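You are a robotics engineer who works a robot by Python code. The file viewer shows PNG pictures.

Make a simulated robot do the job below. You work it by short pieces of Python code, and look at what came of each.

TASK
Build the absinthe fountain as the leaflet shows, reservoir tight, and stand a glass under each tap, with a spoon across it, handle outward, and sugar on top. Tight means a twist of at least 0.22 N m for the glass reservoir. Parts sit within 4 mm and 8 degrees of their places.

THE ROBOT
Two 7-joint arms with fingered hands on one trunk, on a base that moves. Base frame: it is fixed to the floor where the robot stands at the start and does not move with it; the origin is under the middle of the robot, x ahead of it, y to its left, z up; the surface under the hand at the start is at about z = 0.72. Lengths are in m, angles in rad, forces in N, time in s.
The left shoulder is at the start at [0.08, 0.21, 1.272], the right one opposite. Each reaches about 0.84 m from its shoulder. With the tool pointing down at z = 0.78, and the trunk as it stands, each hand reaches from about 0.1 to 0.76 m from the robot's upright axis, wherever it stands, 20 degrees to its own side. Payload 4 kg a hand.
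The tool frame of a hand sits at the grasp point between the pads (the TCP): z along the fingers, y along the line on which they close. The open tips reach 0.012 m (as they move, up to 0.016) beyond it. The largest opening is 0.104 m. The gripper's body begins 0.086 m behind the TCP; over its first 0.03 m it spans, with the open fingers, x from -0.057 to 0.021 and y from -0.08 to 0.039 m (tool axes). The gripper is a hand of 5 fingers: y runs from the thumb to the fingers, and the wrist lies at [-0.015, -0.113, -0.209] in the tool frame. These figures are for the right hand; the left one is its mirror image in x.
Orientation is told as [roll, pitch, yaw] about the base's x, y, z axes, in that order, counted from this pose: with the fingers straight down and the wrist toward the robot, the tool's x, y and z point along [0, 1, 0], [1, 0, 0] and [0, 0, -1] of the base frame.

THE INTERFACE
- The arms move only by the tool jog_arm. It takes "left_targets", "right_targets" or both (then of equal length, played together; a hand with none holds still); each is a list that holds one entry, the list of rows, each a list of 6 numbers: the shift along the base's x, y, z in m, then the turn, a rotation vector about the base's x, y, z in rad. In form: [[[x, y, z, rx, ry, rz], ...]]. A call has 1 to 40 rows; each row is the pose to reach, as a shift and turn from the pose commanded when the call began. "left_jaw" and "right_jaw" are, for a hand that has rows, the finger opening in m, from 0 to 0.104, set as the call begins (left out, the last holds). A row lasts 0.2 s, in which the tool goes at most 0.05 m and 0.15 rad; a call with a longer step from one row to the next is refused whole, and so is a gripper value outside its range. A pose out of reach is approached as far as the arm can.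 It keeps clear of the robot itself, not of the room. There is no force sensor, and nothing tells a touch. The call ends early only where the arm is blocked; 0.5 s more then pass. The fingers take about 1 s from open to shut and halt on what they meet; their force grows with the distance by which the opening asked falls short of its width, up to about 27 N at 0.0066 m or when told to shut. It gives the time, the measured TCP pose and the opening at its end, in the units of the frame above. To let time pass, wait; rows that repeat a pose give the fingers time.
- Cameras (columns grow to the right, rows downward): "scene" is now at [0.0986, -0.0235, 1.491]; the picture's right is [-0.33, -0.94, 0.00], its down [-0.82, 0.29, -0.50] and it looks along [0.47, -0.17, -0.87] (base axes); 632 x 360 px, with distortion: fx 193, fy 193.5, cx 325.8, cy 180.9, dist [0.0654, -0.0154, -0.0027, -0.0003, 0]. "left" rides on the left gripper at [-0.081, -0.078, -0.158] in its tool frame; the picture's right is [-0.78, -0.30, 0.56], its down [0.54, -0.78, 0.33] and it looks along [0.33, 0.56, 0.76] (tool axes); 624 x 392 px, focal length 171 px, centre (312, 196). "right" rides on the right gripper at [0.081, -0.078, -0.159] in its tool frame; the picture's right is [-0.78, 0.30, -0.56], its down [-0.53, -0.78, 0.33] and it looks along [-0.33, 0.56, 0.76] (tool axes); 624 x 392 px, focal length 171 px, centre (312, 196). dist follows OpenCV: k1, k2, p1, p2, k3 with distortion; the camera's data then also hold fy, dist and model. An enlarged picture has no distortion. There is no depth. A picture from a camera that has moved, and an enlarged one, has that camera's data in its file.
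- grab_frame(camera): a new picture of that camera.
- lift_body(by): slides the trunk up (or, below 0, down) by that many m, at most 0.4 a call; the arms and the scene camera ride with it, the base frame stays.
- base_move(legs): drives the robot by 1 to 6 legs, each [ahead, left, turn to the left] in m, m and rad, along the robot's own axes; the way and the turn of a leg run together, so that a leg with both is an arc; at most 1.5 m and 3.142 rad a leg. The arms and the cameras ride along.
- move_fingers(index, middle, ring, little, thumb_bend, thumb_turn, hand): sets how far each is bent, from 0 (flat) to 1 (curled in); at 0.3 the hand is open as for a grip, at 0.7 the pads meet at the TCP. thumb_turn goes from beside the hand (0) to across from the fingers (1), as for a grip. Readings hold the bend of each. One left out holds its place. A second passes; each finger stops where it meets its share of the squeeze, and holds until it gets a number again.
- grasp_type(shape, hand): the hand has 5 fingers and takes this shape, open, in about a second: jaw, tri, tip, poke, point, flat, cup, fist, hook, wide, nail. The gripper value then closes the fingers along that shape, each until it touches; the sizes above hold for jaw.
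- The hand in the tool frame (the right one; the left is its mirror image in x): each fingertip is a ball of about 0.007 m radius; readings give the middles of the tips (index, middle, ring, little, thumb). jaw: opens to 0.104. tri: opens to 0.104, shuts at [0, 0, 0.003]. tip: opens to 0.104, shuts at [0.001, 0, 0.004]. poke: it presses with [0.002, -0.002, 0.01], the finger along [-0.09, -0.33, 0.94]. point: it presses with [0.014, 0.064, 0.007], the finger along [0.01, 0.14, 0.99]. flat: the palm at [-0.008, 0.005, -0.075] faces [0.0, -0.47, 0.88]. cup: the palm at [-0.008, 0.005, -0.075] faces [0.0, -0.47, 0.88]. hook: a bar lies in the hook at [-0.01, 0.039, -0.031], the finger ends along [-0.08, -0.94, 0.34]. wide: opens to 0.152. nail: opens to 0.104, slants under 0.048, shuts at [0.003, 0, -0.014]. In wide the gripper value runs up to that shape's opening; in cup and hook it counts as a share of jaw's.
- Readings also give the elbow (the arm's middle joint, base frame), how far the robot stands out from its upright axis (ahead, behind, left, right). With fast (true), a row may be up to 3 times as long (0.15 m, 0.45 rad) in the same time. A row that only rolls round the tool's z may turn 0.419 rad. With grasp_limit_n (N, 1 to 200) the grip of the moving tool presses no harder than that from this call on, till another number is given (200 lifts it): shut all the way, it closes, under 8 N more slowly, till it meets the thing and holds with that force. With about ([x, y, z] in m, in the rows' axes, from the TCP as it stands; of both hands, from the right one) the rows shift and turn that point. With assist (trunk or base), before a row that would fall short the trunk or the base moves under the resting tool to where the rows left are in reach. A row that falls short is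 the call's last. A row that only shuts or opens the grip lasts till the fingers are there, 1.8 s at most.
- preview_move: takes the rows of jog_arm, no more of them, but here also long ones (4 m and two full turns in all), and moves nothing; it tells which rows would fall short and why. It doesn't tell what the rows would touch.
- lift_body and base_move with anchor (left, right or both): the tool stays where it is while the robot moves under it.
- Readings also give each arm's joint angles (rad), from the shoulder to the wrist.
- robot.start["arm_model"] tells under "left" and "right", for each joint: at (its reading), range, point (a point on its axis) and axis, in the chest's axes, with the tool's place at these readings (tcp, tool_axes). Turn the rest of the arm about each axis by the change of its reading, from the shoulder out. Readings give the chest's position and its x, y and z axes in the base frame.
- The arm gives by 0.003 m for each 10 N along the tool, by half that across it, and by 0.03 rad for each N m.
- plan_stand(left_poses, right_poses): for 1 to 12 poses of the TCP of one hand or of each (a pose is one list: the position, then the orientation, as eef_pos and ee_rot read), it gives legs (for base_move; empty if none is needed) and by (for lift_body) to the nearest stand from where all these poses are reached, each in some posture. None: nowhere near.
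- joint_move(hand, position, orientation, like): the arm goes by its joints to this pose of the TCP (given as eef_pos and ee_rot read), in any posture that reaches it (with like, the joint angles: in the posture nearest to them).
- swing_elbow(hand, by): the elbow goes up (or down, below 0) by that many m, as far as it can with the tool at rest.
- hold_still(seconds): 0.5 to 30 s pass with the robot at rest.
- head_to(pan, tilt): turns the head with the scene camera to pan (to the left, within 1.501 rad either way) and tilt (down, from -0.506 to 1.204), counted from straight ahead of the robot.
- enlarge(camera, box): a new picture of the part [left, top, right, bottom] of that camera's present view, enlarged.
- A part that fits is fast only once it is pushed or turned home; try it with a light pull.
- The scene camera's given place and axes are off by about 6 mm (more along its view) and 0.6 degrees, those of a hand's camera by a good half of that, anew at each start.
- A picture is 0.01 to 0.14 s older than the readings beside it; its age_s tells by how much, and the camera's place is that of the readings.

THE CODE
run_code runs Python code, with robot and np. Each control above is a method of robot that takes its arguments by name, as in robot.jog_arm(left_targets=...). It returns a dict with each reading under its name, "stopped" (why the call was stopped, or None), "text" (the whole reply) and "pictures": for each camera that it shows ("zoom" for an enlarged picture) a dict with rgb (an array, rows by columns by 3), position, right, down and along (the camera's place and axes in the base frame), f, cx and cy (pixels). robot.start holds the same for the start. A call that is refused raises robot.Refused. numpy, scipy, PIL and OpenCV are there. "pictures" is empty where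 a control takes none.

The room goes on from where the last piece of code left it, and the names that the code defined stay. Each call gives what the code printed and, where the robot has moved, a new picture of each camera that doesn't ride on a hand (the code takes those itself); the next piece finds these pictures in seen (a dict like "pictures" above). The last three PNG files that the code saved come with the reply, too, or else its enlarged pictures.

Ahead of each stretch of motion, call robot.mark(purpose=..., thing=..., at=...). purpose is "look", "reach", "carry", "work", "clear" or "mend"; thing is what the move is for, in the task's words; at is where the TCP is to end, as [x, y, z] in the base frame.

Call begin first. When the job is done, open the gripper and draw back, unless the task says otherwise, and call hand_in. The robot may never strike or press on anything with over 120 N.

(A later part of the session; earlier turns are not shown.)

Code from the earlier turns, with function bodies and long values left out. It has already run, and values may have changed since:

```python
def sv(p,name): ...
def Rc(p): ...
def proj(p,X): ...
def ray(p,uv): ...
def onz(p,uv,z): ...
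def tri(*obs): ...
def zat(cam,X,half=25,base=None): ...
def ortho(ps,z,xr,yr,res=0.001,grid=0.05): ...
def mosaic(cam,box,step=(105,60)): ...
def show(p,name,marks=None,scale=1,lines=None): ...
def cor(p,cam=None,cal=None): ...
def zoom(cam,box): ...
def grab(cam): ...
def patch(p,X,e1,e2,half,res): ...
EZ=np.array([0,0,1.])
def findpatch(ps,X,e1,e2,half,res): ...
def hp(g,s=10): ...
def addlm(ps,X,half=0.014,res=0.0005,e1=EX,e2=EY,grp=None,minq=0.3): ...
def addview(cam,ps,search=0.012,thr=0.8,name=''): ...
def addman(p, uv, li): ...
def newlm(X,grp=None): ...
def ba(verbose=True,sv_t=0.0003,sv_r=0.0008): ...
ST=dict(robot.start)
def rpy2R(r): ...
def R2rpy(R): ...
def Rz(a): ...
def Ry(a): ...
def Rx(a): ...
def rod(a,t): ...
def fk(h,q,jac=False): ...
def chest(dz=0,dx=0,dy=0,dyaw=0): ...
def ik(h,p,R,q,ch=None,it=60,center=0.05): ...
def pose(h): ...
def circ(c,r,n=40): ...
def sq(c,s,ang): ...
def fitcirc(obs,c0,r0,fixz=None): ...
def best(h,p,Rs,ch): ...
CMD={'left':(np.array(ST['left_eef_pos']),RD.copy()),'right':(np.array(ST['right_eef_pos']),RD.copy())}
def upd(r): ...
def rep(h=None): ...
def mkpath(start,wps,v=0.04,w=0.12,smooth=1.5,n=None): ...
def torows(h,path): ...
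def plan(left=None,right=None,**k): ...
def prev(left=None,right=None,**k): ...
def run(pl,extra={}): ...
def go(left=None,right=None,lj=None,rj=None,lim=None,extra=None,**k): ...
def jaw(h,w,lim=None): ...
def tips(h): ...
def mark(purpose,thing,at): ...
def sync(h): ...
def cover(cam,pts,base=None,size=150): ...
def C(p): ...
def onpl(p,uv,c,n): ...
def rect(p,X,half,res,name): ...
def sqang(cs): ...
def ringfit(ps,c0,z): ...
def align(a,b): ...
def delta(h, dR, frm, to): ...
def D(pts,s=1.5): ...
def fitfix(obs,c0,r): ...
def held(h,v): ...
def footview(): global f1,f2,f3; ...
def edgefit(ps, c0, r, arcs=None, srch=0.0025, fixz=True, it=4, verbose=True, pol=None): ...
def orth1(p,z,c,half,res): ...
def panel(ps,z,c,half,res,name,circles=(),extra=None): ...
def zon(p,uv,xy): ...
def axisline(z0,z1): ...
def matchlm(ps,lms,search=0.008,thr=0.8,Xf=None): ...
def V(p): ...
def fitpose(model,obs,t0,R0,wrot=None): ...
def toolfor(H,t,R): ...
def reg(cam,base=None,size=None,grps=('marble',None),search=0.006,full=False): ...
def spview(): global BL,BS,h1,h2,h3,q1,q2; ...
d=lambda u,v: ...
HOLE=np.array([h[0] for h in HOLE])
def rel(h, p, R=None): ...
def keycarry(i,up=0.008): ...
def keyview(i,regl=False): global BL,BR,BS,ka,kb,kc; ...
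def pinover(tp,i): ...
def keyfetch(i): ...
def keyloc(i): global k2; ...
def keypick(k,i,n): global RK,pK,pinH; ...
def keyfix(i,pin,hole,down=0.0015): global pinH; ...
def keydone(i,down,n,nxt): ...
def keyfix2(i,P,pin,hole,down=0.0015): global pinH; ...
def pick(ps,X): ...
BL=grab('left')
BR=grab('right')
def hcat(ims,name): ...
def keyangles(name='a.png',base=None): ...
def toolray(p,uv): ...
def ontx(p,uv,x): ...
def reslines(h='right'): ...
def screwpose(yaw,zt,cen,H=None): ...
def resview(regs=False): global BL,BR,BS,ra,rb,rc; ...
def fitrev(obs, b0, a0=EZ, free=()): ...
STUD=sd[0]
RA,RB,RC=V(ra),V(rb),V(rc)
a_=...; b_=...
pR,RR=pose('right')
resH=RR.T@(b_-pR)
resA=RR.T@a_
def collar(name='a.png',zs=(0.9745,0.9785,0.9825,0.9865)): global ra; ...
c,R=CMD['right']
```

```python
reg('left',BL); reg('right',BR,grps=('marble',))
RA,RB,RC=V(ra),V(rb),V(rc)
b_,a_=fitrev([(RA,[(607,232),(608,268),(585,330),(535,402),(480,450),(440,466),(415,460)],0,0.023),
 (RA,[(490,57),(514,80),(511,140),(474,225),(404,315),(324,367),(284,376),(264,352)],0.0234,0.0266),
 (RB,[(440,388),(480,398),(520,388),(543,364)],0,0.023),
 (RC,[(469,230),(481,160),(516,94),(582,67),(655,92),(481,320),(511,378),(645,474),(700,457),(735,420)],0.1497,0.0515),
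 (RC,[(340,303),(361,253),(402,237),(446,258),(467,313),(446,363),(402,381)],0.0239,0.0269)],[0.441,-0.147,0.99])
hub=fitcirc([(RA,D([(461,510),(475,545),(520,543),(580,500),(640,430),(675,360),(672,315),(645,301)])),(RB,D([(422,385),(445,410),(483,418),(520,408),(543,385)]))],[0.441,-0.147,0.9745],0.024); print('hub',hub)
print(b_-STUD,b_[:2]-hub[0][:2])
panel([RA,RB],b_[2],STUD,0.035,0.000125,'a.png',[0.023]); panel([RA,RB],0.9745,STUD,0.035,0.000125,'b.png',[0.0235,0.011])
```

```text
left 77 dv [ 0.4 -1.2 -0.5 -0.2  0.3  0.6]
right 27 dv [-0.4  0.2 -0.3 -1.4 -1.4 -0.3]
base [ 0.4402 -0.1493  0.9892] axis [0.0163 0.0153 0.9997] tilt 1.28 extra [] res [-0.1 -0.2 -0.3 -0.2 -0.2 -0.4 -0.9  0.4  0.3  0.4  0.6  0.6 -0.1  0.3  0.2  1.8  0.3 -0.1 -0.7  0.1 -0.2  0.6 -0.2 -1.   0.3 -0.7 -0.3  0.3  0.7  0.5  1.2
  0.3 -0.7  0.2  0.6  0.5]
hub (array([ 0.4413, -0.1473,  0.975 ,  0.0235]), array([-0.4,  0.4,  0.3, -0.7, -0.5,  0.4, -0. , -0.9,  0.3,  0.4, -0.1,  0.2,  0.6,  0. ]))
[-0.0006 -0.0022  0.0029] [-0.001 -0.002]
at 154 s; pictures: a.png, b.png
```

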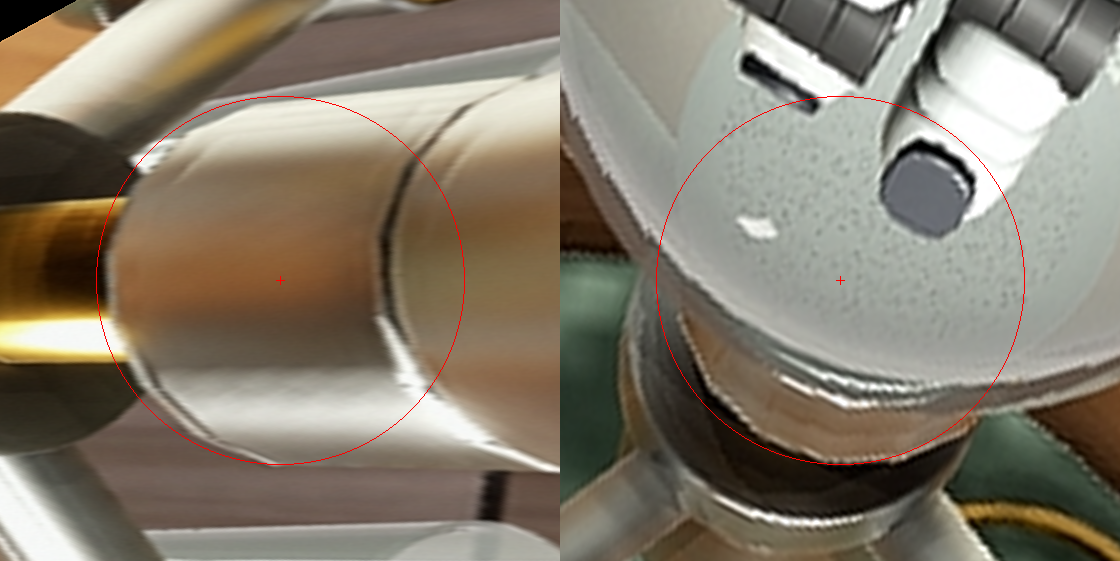

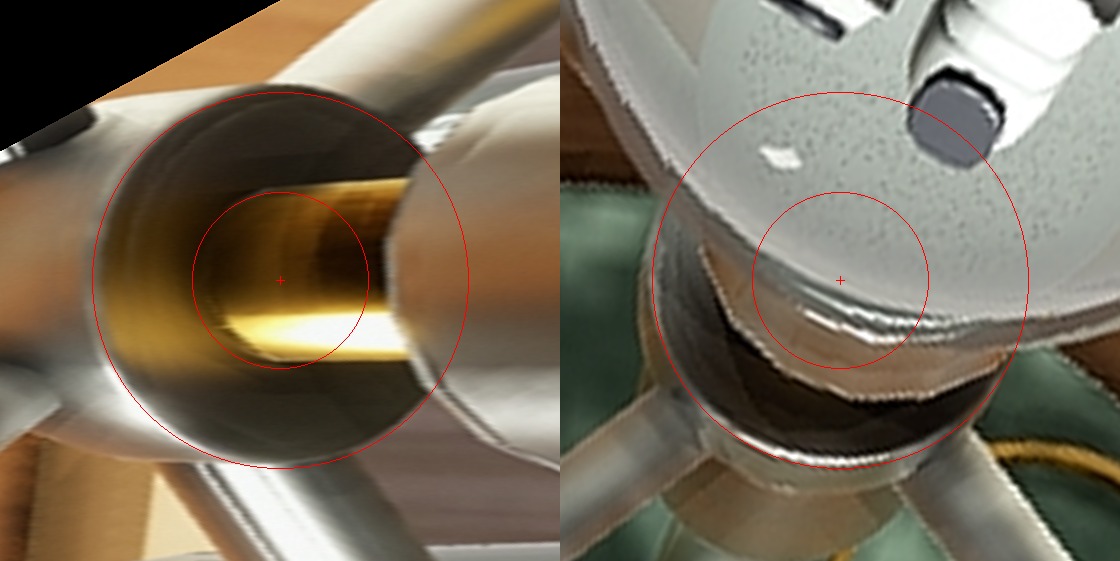

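```python
w=delta('right',align(a_,EZ),b_,b_+[0.0013,0.0019,-0.001])
mark('carry','glass reservoir',w[0])
go(right=[w],v=0.002,w=0.01); rep('right')
BL=grab('left'); reg('left',BL); ra=zat('left',STUD+[0,0,0.003],22,BL); rb=zat('scene',STUD,12)
RA,RB=V(ra),V(rb)
panel([RA,RB],b_[2]-0.001,STUD,0.035,0.000125,'a.png',[0.0226]); panel([RA,RB],0.9745,STUD,0.035,0.000125,'b.png',[0.0235,0.011])
```

```text
right [ 0.4365 -0.1569  1.1126] [ -5.8  -2.2 150.2] w 0.1041 err mm [ 1.3 -0.9  1. ] deg [0.1  0.15 0.03] q [0.555, 1.648, -1.471, 1.381, 2.318, -1.799, -1.836]
t 154.9 stopped None chest [0.0538, -0.0035, 1.2662] [0.0496, -0.0037, -0.133]
left 77 dv [-0.2 -0.7  0.3  0.1  0.2  1.1]
at 155 s; pictures: scene, a.png, b.png
```

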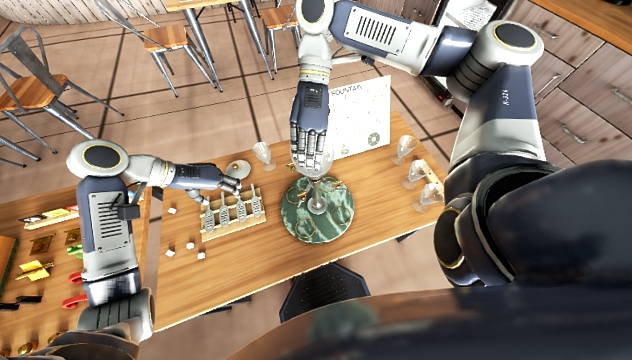

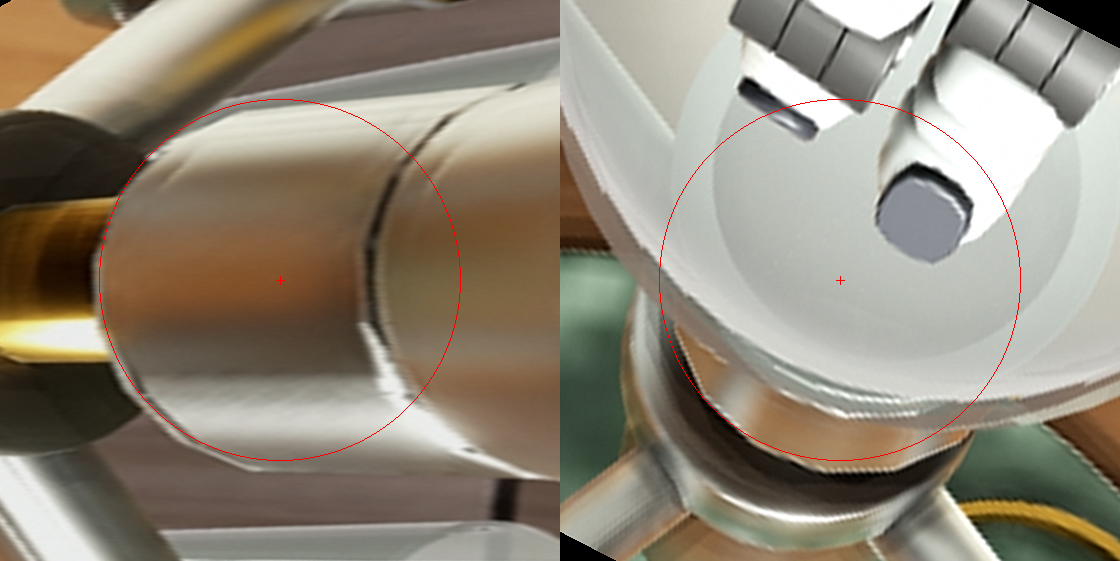

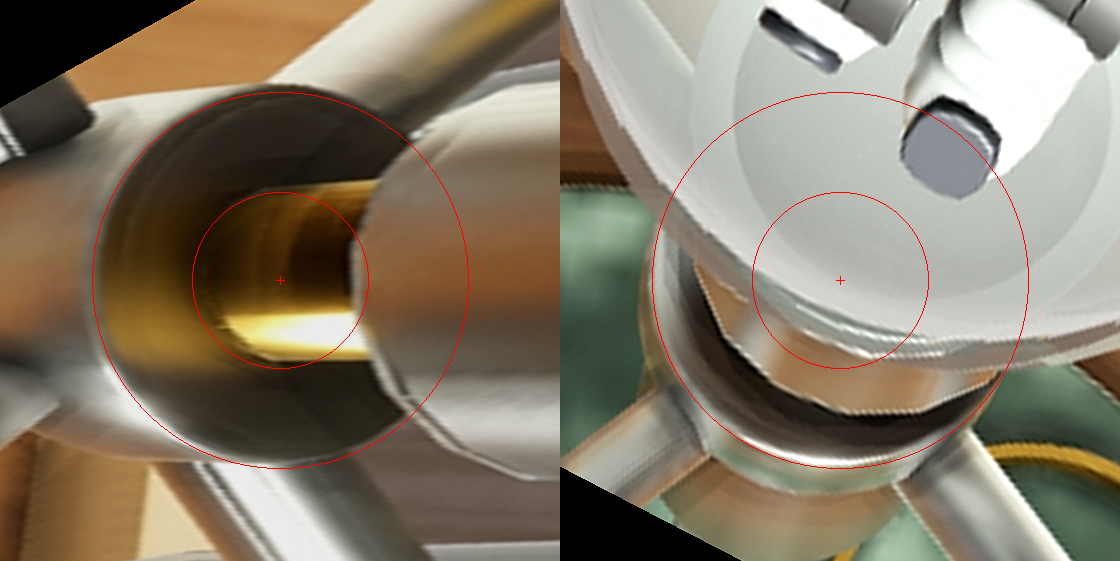

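```python
c,R=CMD['right']
go(right=[(c+[0,0,0.003],R),(c+[0.001,0.0015,0.003],R)],v=0.002); rep('right')
def colview(z):
    global RA,RB,ra,rb
    BL=grab('left'); reg('left',BL); ra=zat('left',STUD+[0,0,0.003],22,BL); rb=zat('scene',STUD,12)
    RA,RB=V(ra),V(rb)
    panel([RA,RB],z,STUD,0.035,0.000125,'a.png',[0.0228]); panel([RA,RB],0.9745,STUD,0.035,0.000125,'b.png',[0.0235,0.011])
colview(0.990)
```

```text
right [ 0.438  -0.1553  1.1148] [ -5.8  -2.2 150.2] w 0.1041 err mm [ 1.8 -0.8  0.2] deg [0.1  0.15 0.03] q [0.545, 1.649, -1.468, 1.368, 2.32, -1.805, -1.833]
t 156.0 stopped None chest [0.0539, -0.0033, 1.2662] [0.0496, -0.0037, -0.133]
left 74 dv [-0.2 -0.6  0.2  0.1  0.2  1. ]
at 156 s; pictures: scene, a.png, b.png
```

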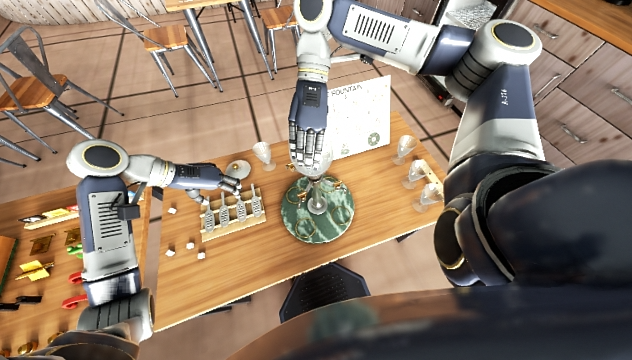

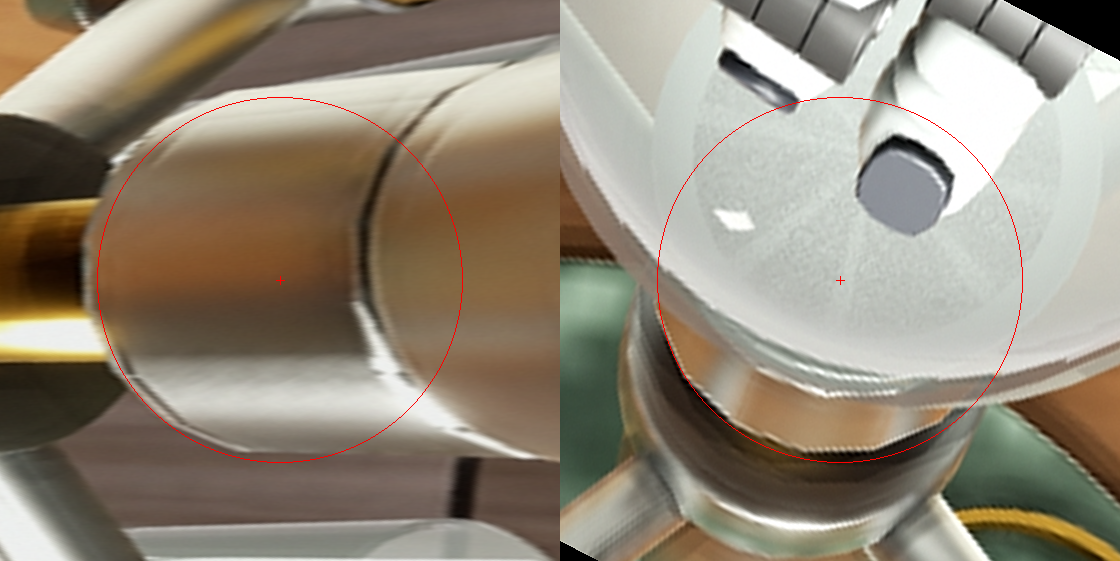

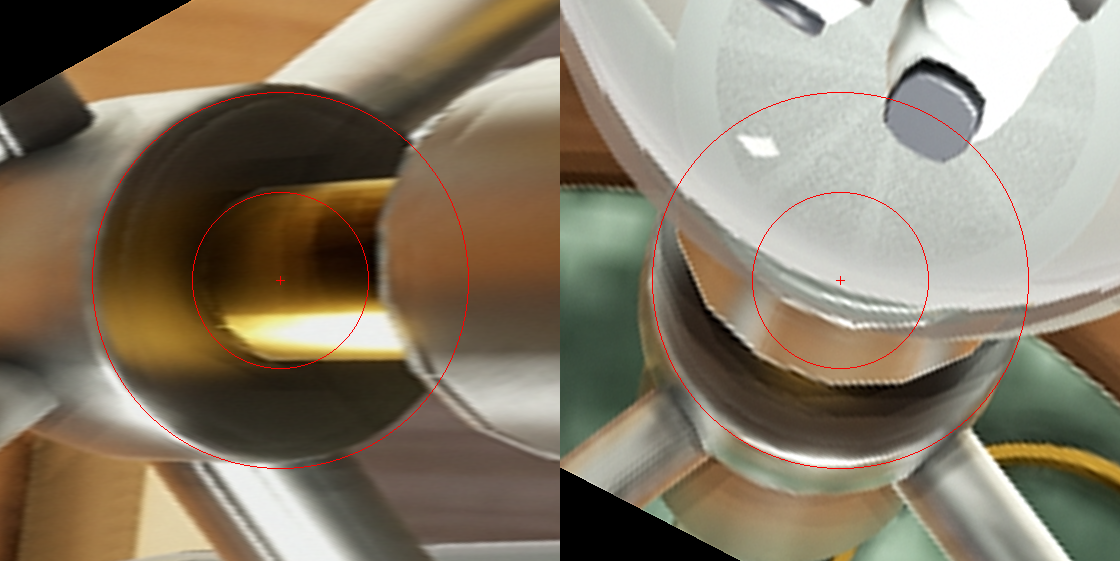

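```python
c,R=CMD['right']
go(right=[(c+[0,0,-0.0065],R)],v=0.002); rep('right'); print(ST['right_fingertips'])
colview(0.984); collar('c.png')
```

```text
right [ 0.4363 -0.1553  1.111 ] [ -6.   -2.2 150.1] w 0.1065 err mm [ 0.1 -0.8  2.9] deg [ 0.27 -0.02 -0.04] q [0.552, 1.641, -1.468, 1.379, 2.311, -1.799, -1.834]
t 157.5 stopped None chest [0.055, -0.0036, 1.2653] [0.0496, -0.0037, -0.133]
[[0.0051, 0.0592, 0.0017], [-0.0111, 0.0582, 0.0036], [-0.0275, 0.0552, 0.0011], [-0.0432, 0.05, -0.0151], [-0.0001, -0.0606, 0.0015]]
left 73 dv [-0.2 -0.4  0.2  0.2  0.2  0.9]
at 157 s; pictures: scene, a.png, b.png, c.png
```

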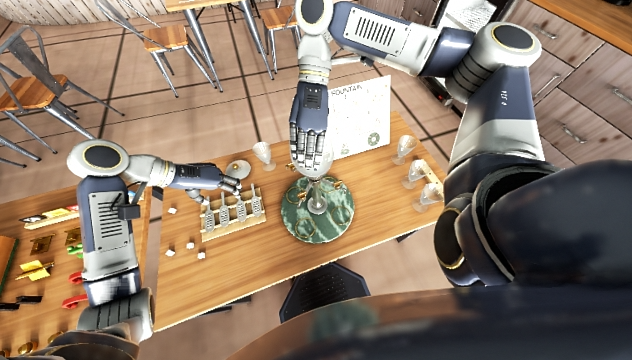

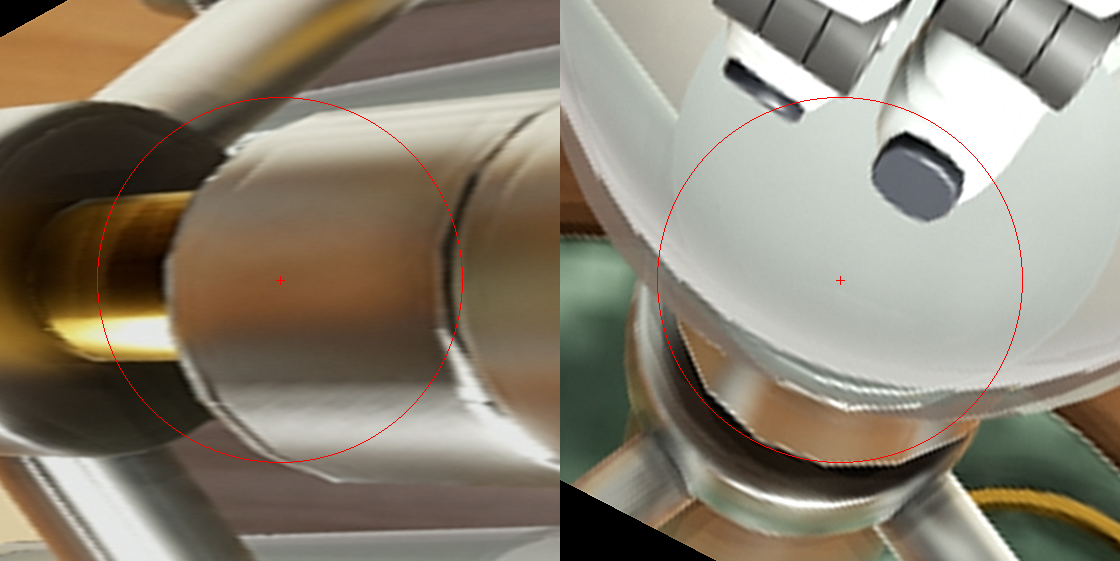

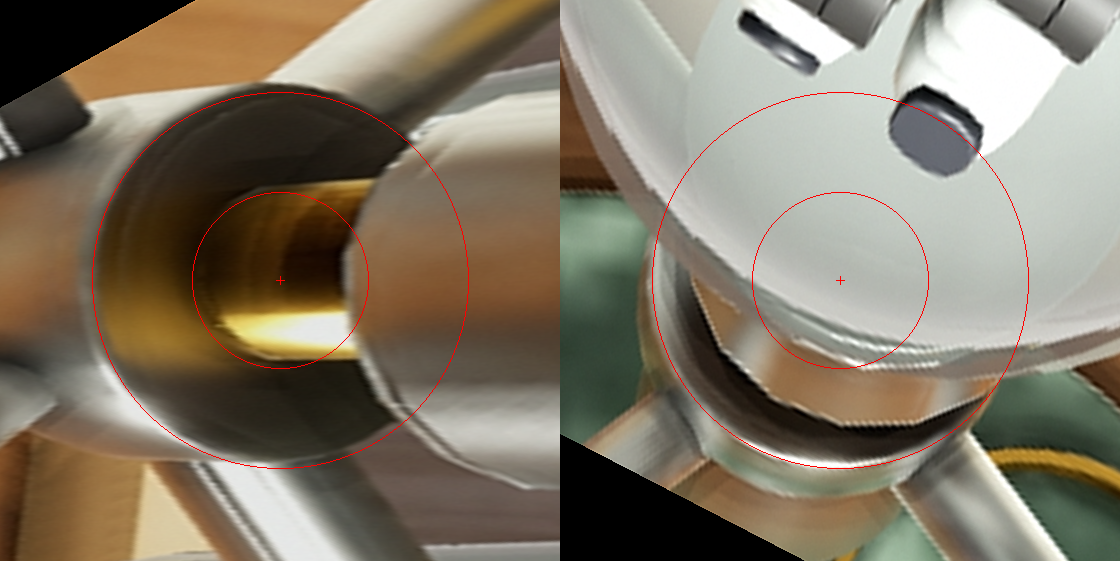

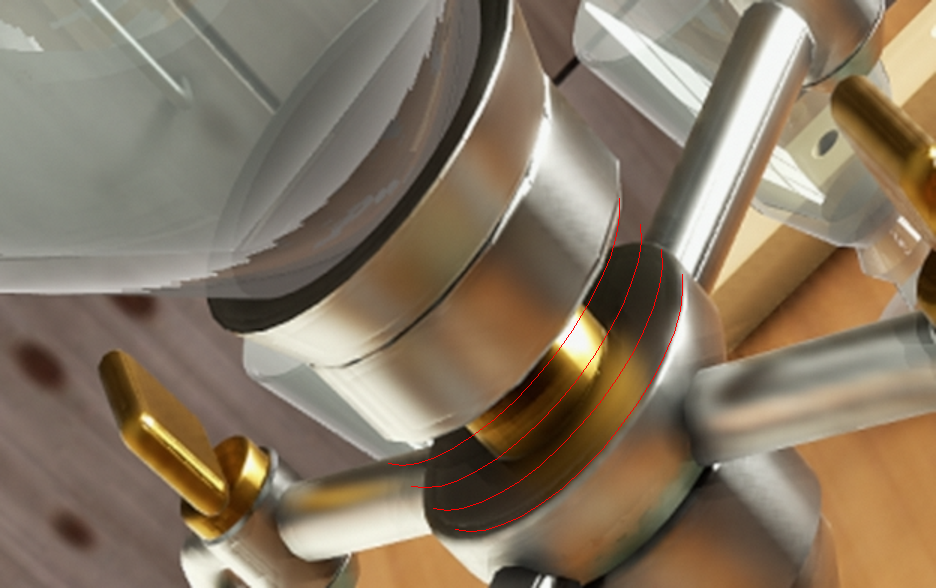

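```python
c,R=CMD['right']; c0=c.copy()
mark('mend','glass reservoir',c+[0,0,0.004])
go(right=[(c+[0,0,0.009],R),(c+[0.0005,0.0005,0.0042],R)],v=0.003,smooth=0.5); rep('right')
colview(0.989)
```

```text
right [ 0.4368 -0.154   1.1125] [ -5.8  -2.3 150.1] w 0.1038 err mm [ 0.1 -0.   0.2] deg [ 0.15  0.25 -0.09] q [0.546, 1.644, -1.485, 1.375, 2.314, -1.787, -1.843]
t 159.2 stopped None chest [0.0534, -0.0024, 1.2713] [0.0496, -0.0037, -0.133]
left 76 dv [-0.4 -0.5 -0.1 -0.2 -0.1  1.2]
at 159 s; pictures: scene, a.png, b.png
```

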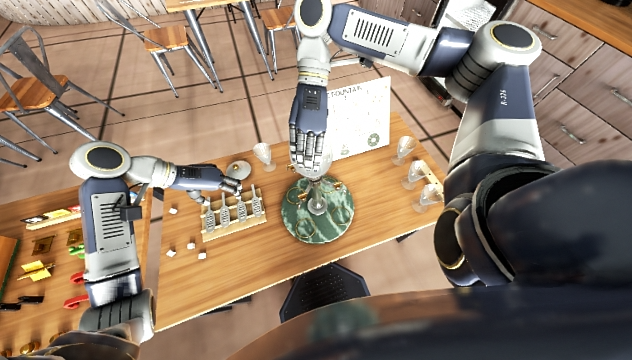

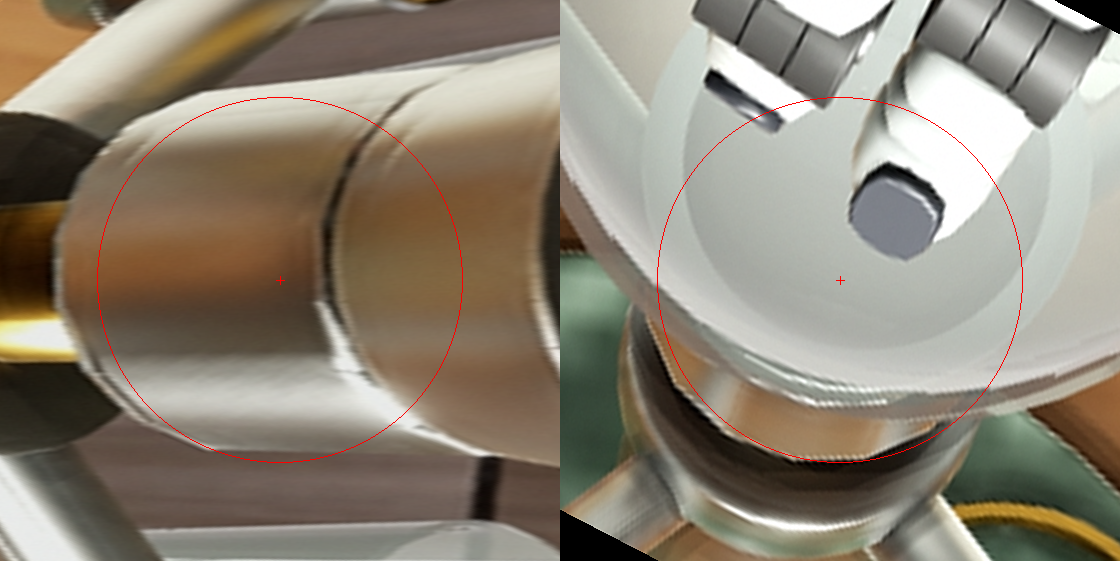

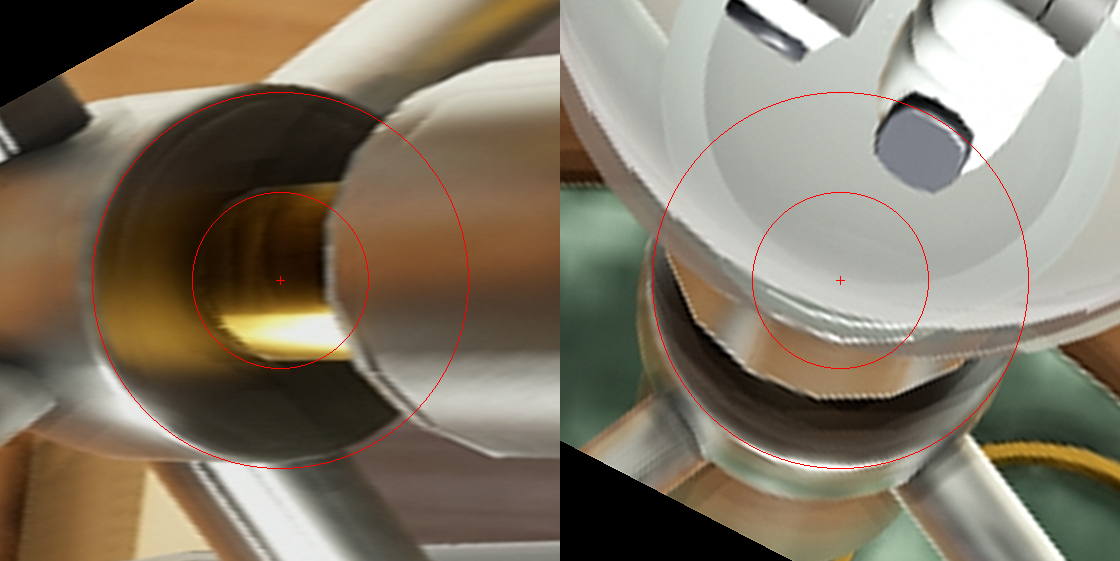

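```python
c,R=CMD['right']
mark('carry','glass reservoir',c+[0,0,-0.004])
go(right=[(c+[0.0002,-0.001,-0.0005],R),(c+[0.0005,-0.001,-0.003],R)],v=0.0015,smooth=0.5); rep('right')
colview(0.986)
```

```text
right [ 0.4392 -0.1533  1.1088] [ -5.8  -2.3 150.1] w 0.1038 err mm [ 2.   1.7 -0.5] deg [ 0.15  0.25 -0.09] q [0.543, 1.639, -1.489, 1.372, 2.309, -1.787, -1.847]
t 159.9 stopped None chest [0.0535, -0.0025, 1.2709] [0.0496, -0.0037, -0.133]
left 72 dv [-0.1 -0.4  0.2  0.1  0.1  0.7]
at 160 s; pictures: scene, a.png, b.png
```

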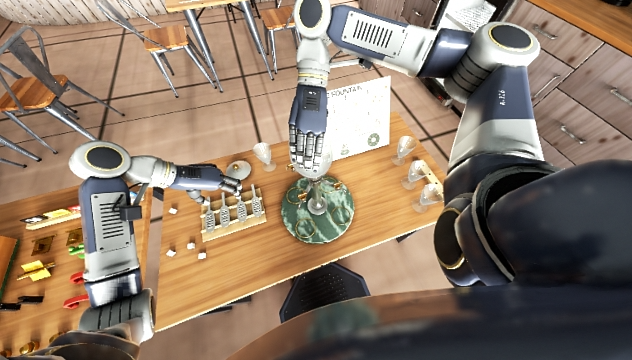

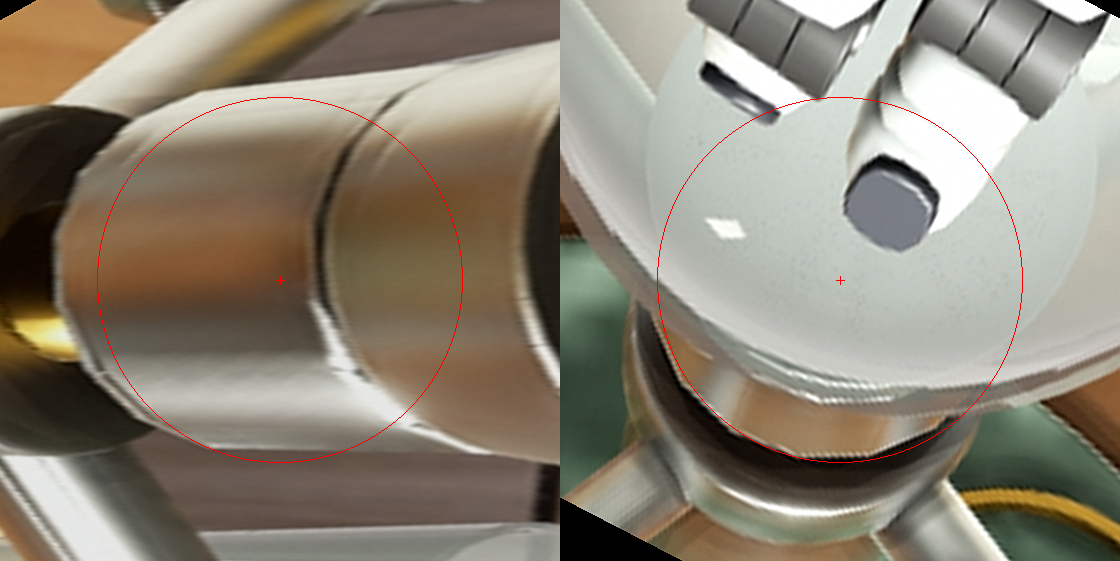

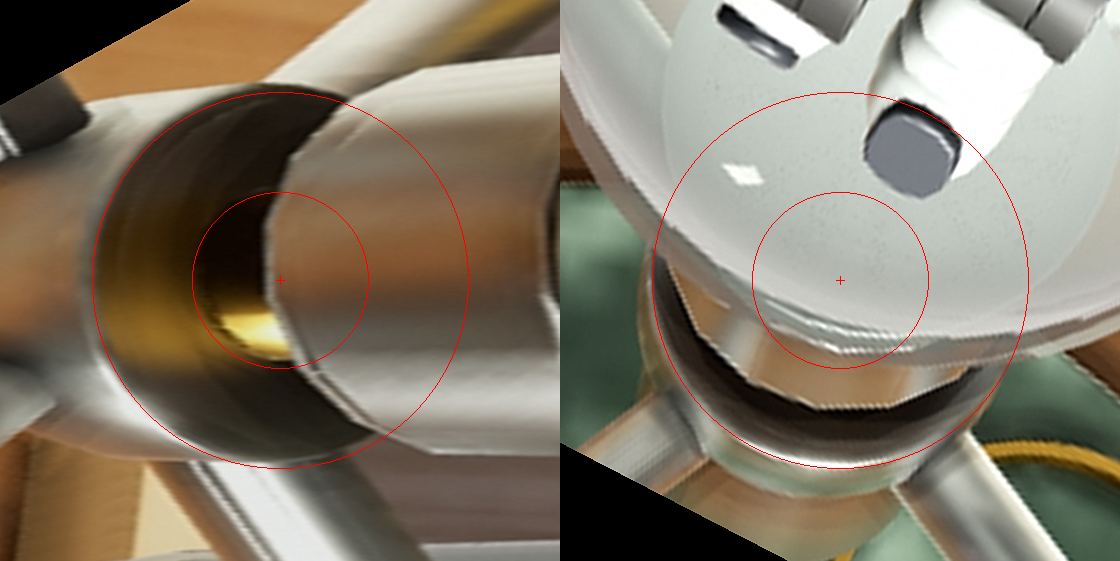

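```python
c,R=CMD['right']
go(right=[(c+[0,0,-0.006],R)],v=0.002,smooth=0.5); rep('right'); print(ST['right_fingertips'])
colview(0.980); collar('c.png')
```

```text
right [ 0.4391 -0.1548  1.1072] [ -6.   -2.2 150.1] w 0.1061 err mm [1.9 0.2 3.9] deg [ 0.22  0.01 -0.04] q [0.546, 1.628, -1.489, 1.375, 2.299, -1.78, -1.85]
t 161.0 stopped None chest [0.0524, -0.0025, 1.2711] [0.0496, -0.0037, -0.133]
[[0.0047, 0.0591, 0.0019], [-0.0109, 0.0577, 0.0042], [-0.0277, 0.0539, 0.0015], [-0.0432, 0.05, -0.0151], [0.0003, -0.0608, 0.0008]]
left 72 dv [ 0.9  0.   0.6  0.4 -0.1  1.4]
at 161 s; pictures: scene, a.png, b.png, c.png
```

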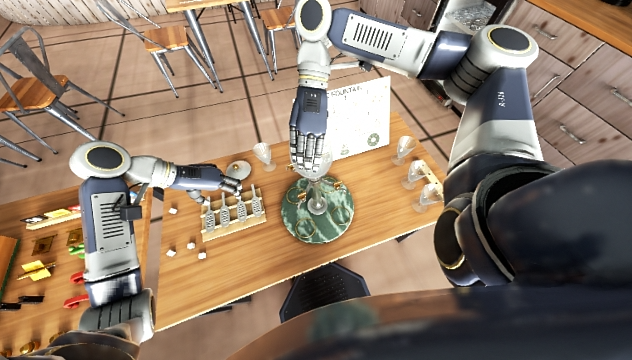

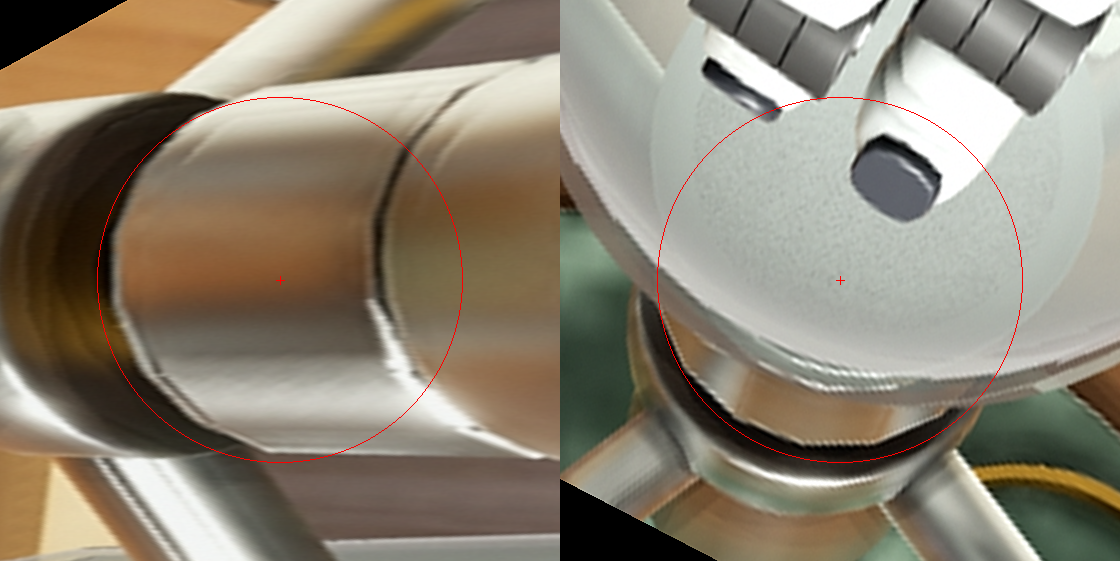

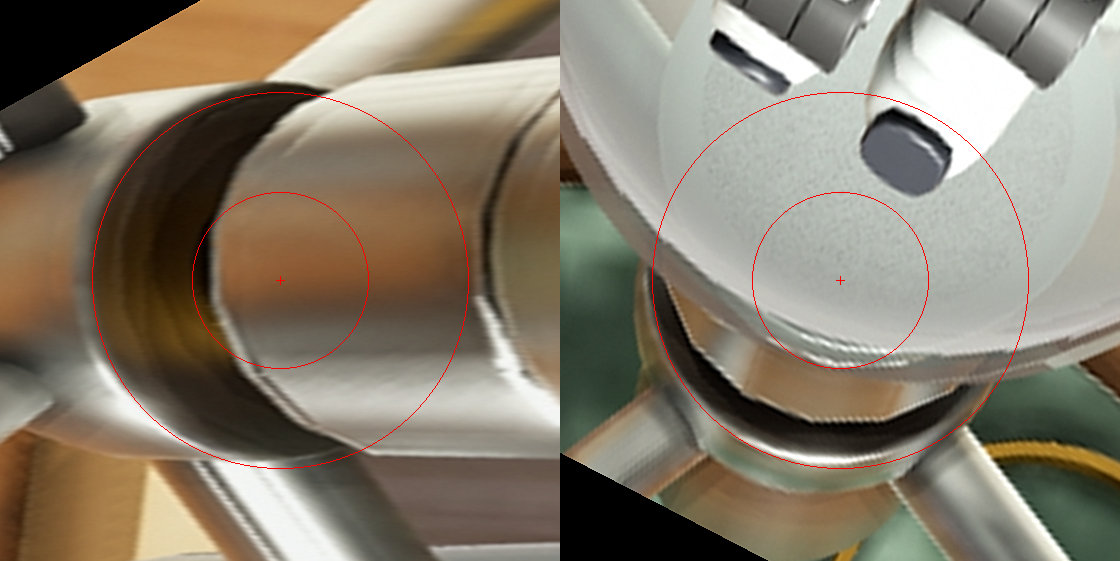

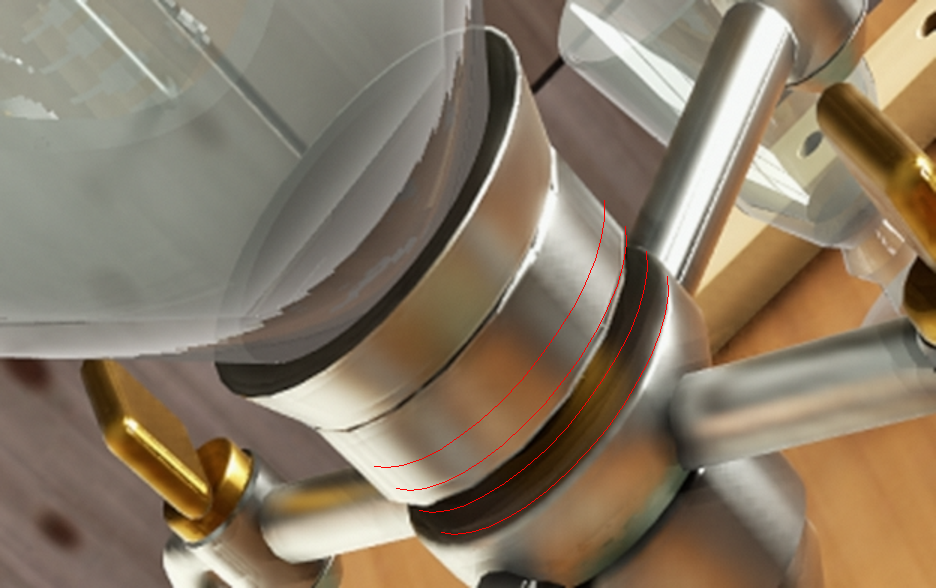

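```python
AX=np.array([0.4407,-0.1467,0])
def screw(deg,dz=0.0,w=0.1,h='right',**k):
    c,R=CMD[h]; n=max(2,int(np.ceil(abs(deg)/10)))
    W=[(AX+Rz(deg*i/n)@(c-AX)+[0,0,dz*i/n],Rz(deg*i/n)@R) for i in range(1,n+1)]
    return go(**{h:W},w=w,v=0.02,**k)
mark('work','glass reservoir',CMD['right'][0])
screw(-70,0.0005); rep('right'); print(ST['right_fingertips'])
def colview2(z=0.9745):
    global RA,RB,ra,rb
    BL=grab('left'); ra=zat('left',STUD+[0,0,0.003],22,BL); rb=zat('scene',STUD+[0,0,0.03],32)
    panel([V(ra)],z,STUD,0.035,0.000125,'a.png',[0.0235]); show(V(ra),'b.png',scale=1.3); show(rb,'c.png',scale=1.3,marks=[h+[0,0,0.0217] for h in HOLE])
colview2()
```

```text
right [ 0.433  -0.1465  1.1063] [-6.  -2.4 80.3] w 0.1037 err mm [ 1.3 -0.3  2.5] deg [ 0.31 -0.24  0.18] q [0.981, 1.73, -1.51, 1.932, 2.089, -0.956, -0.728]
t 164.1 stopped None chest [0.0528, -0.003, 1.2681] [0.0496, -0.0037, -0.133]
[[0.0054, 0.0621, 0.0012], [-0.0117, 0.0562, 0.004], [-0.0272, 0.0544, 0.001], [-0.0432, 0.05, -0.0151], [0.0007, -0.0637, 0.0]]
at 164 s; pictures: scene, a.png, b.png, c.png
```

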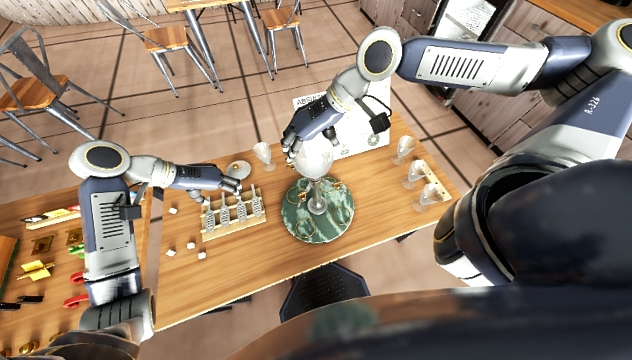

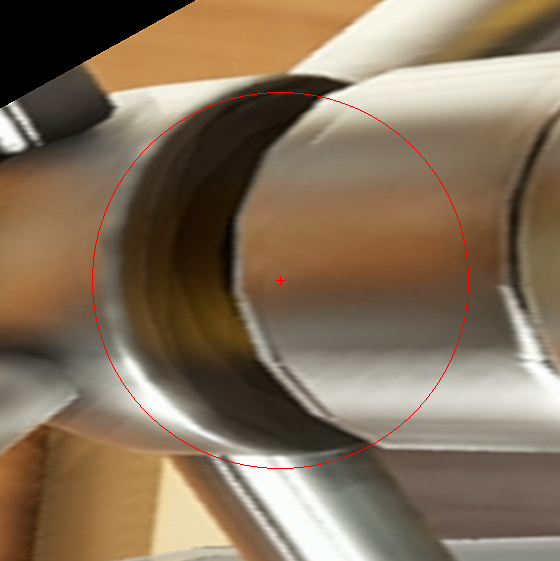

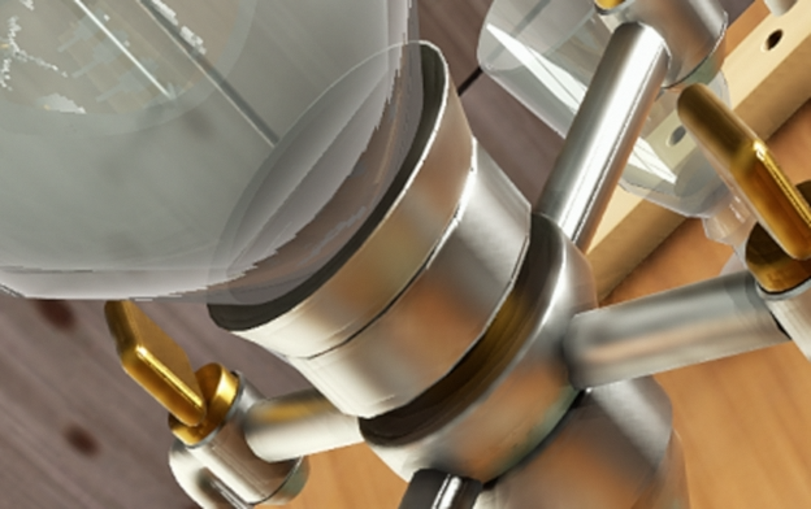

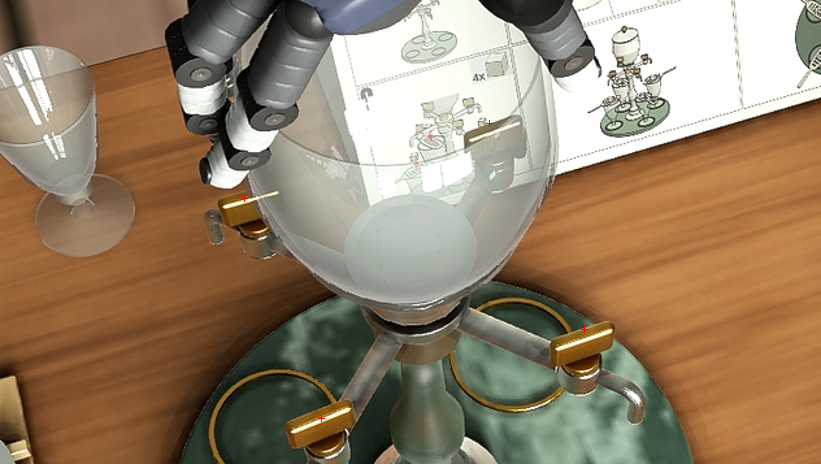

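```python
c,R=CMD['right']
print(robot.preview_move(right_targets=[torows('right',[(AX+Rz(-a)@(c-AX),Rz(-a)@R) for a in range(20,201,20)])])['text'][:400])
screw(-100,0.0); rep('right'); print(ST['right_fingertips'])
colview2()
```

```text
right hand would fall short: row 10 (row 10: joint 6, 7 at its end (1 is at the shoulder); short by 0.002 m and 0.314 rad; another posture of the arm reaches the last pose; with assist the robot looks for a place from which the rows are in reach)
right fingertips at the last pose, as now bent (base frame): [[0.424, -0.207, 1.105], [0.412, -0.193, 1.104], [0.399, -0.183, 1.108], [0.39, -0.172, 1.12
right [ 0.4452 -0.1382  1.1068] [ -6.   -2.1 -19.9] w 0.1044 err mm [ 2.4 -0.2  3. ] deg [-0.19  0.01 -0.03] q [0.405, 1.831, -1.538, 2.087, 1.185, -1.768, 1.819]
t 168.2 stopped None chest [0.0541, -0.0023, 1.27] [0.0496, -0.0037, -0.133]
[[0.0059, 0.0609, 0.0021], [-0.0109, 0.0573, 0.0045], [-0.0281, 0.0553, 0.0012], [-0.0432, 0.05, -0.0151], [-0.0001, -0.0621, 0.0013]]
at 168 s; pictures: scene, a.png, b.png, c.png
```

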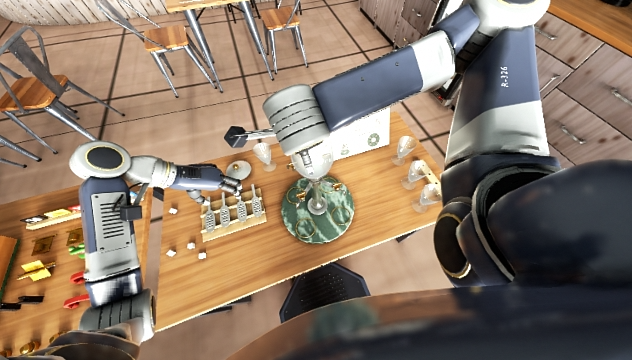

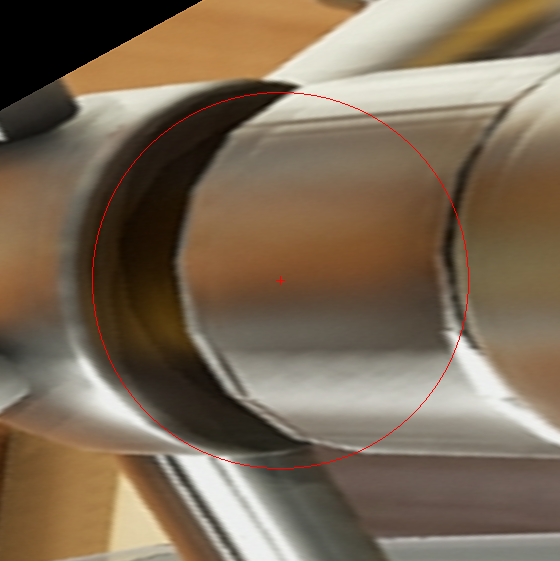

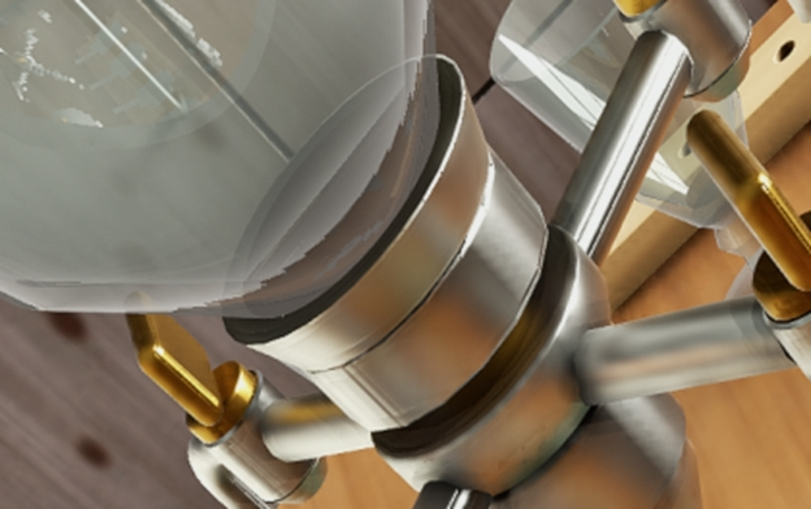

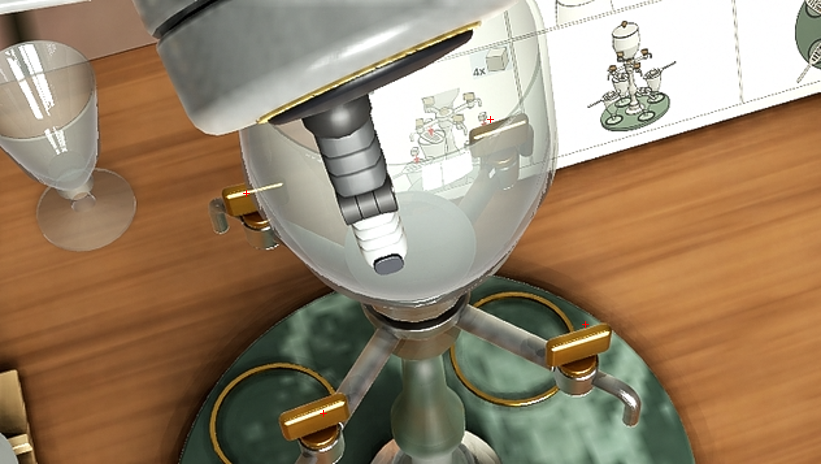

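```python
screw(-70,-0.0003); rep('right'); print(ST['right_fingertips'])
colview2()
```

```text
right [ 0.4521 -0.146   1.1057] [ -5.8  -2.3 -89.9] w 0.1043 err mm [ 2.5 -0.4  2.2] deg [-0.29  0.01 -0.04] q [0.072, 1.995, -1.888, 1.522, 1.843, -1.972, 2.705]
t 171.4 stopped None chest [0.0539, -0.0023, 1.2703] [0.0496, -0.0037, -0.133]
[[0.0059, 0.0609, 0.0021], [-0.0109, 0.0573, 0.0045], [-0.0281, 0.0553, 0.0012], [-0.0432, 0.05, -0.0151], [-0.0008, -0.0633, 0.0003]]
at 171 s; pictures: scene, a.png, b.png, c.png
```

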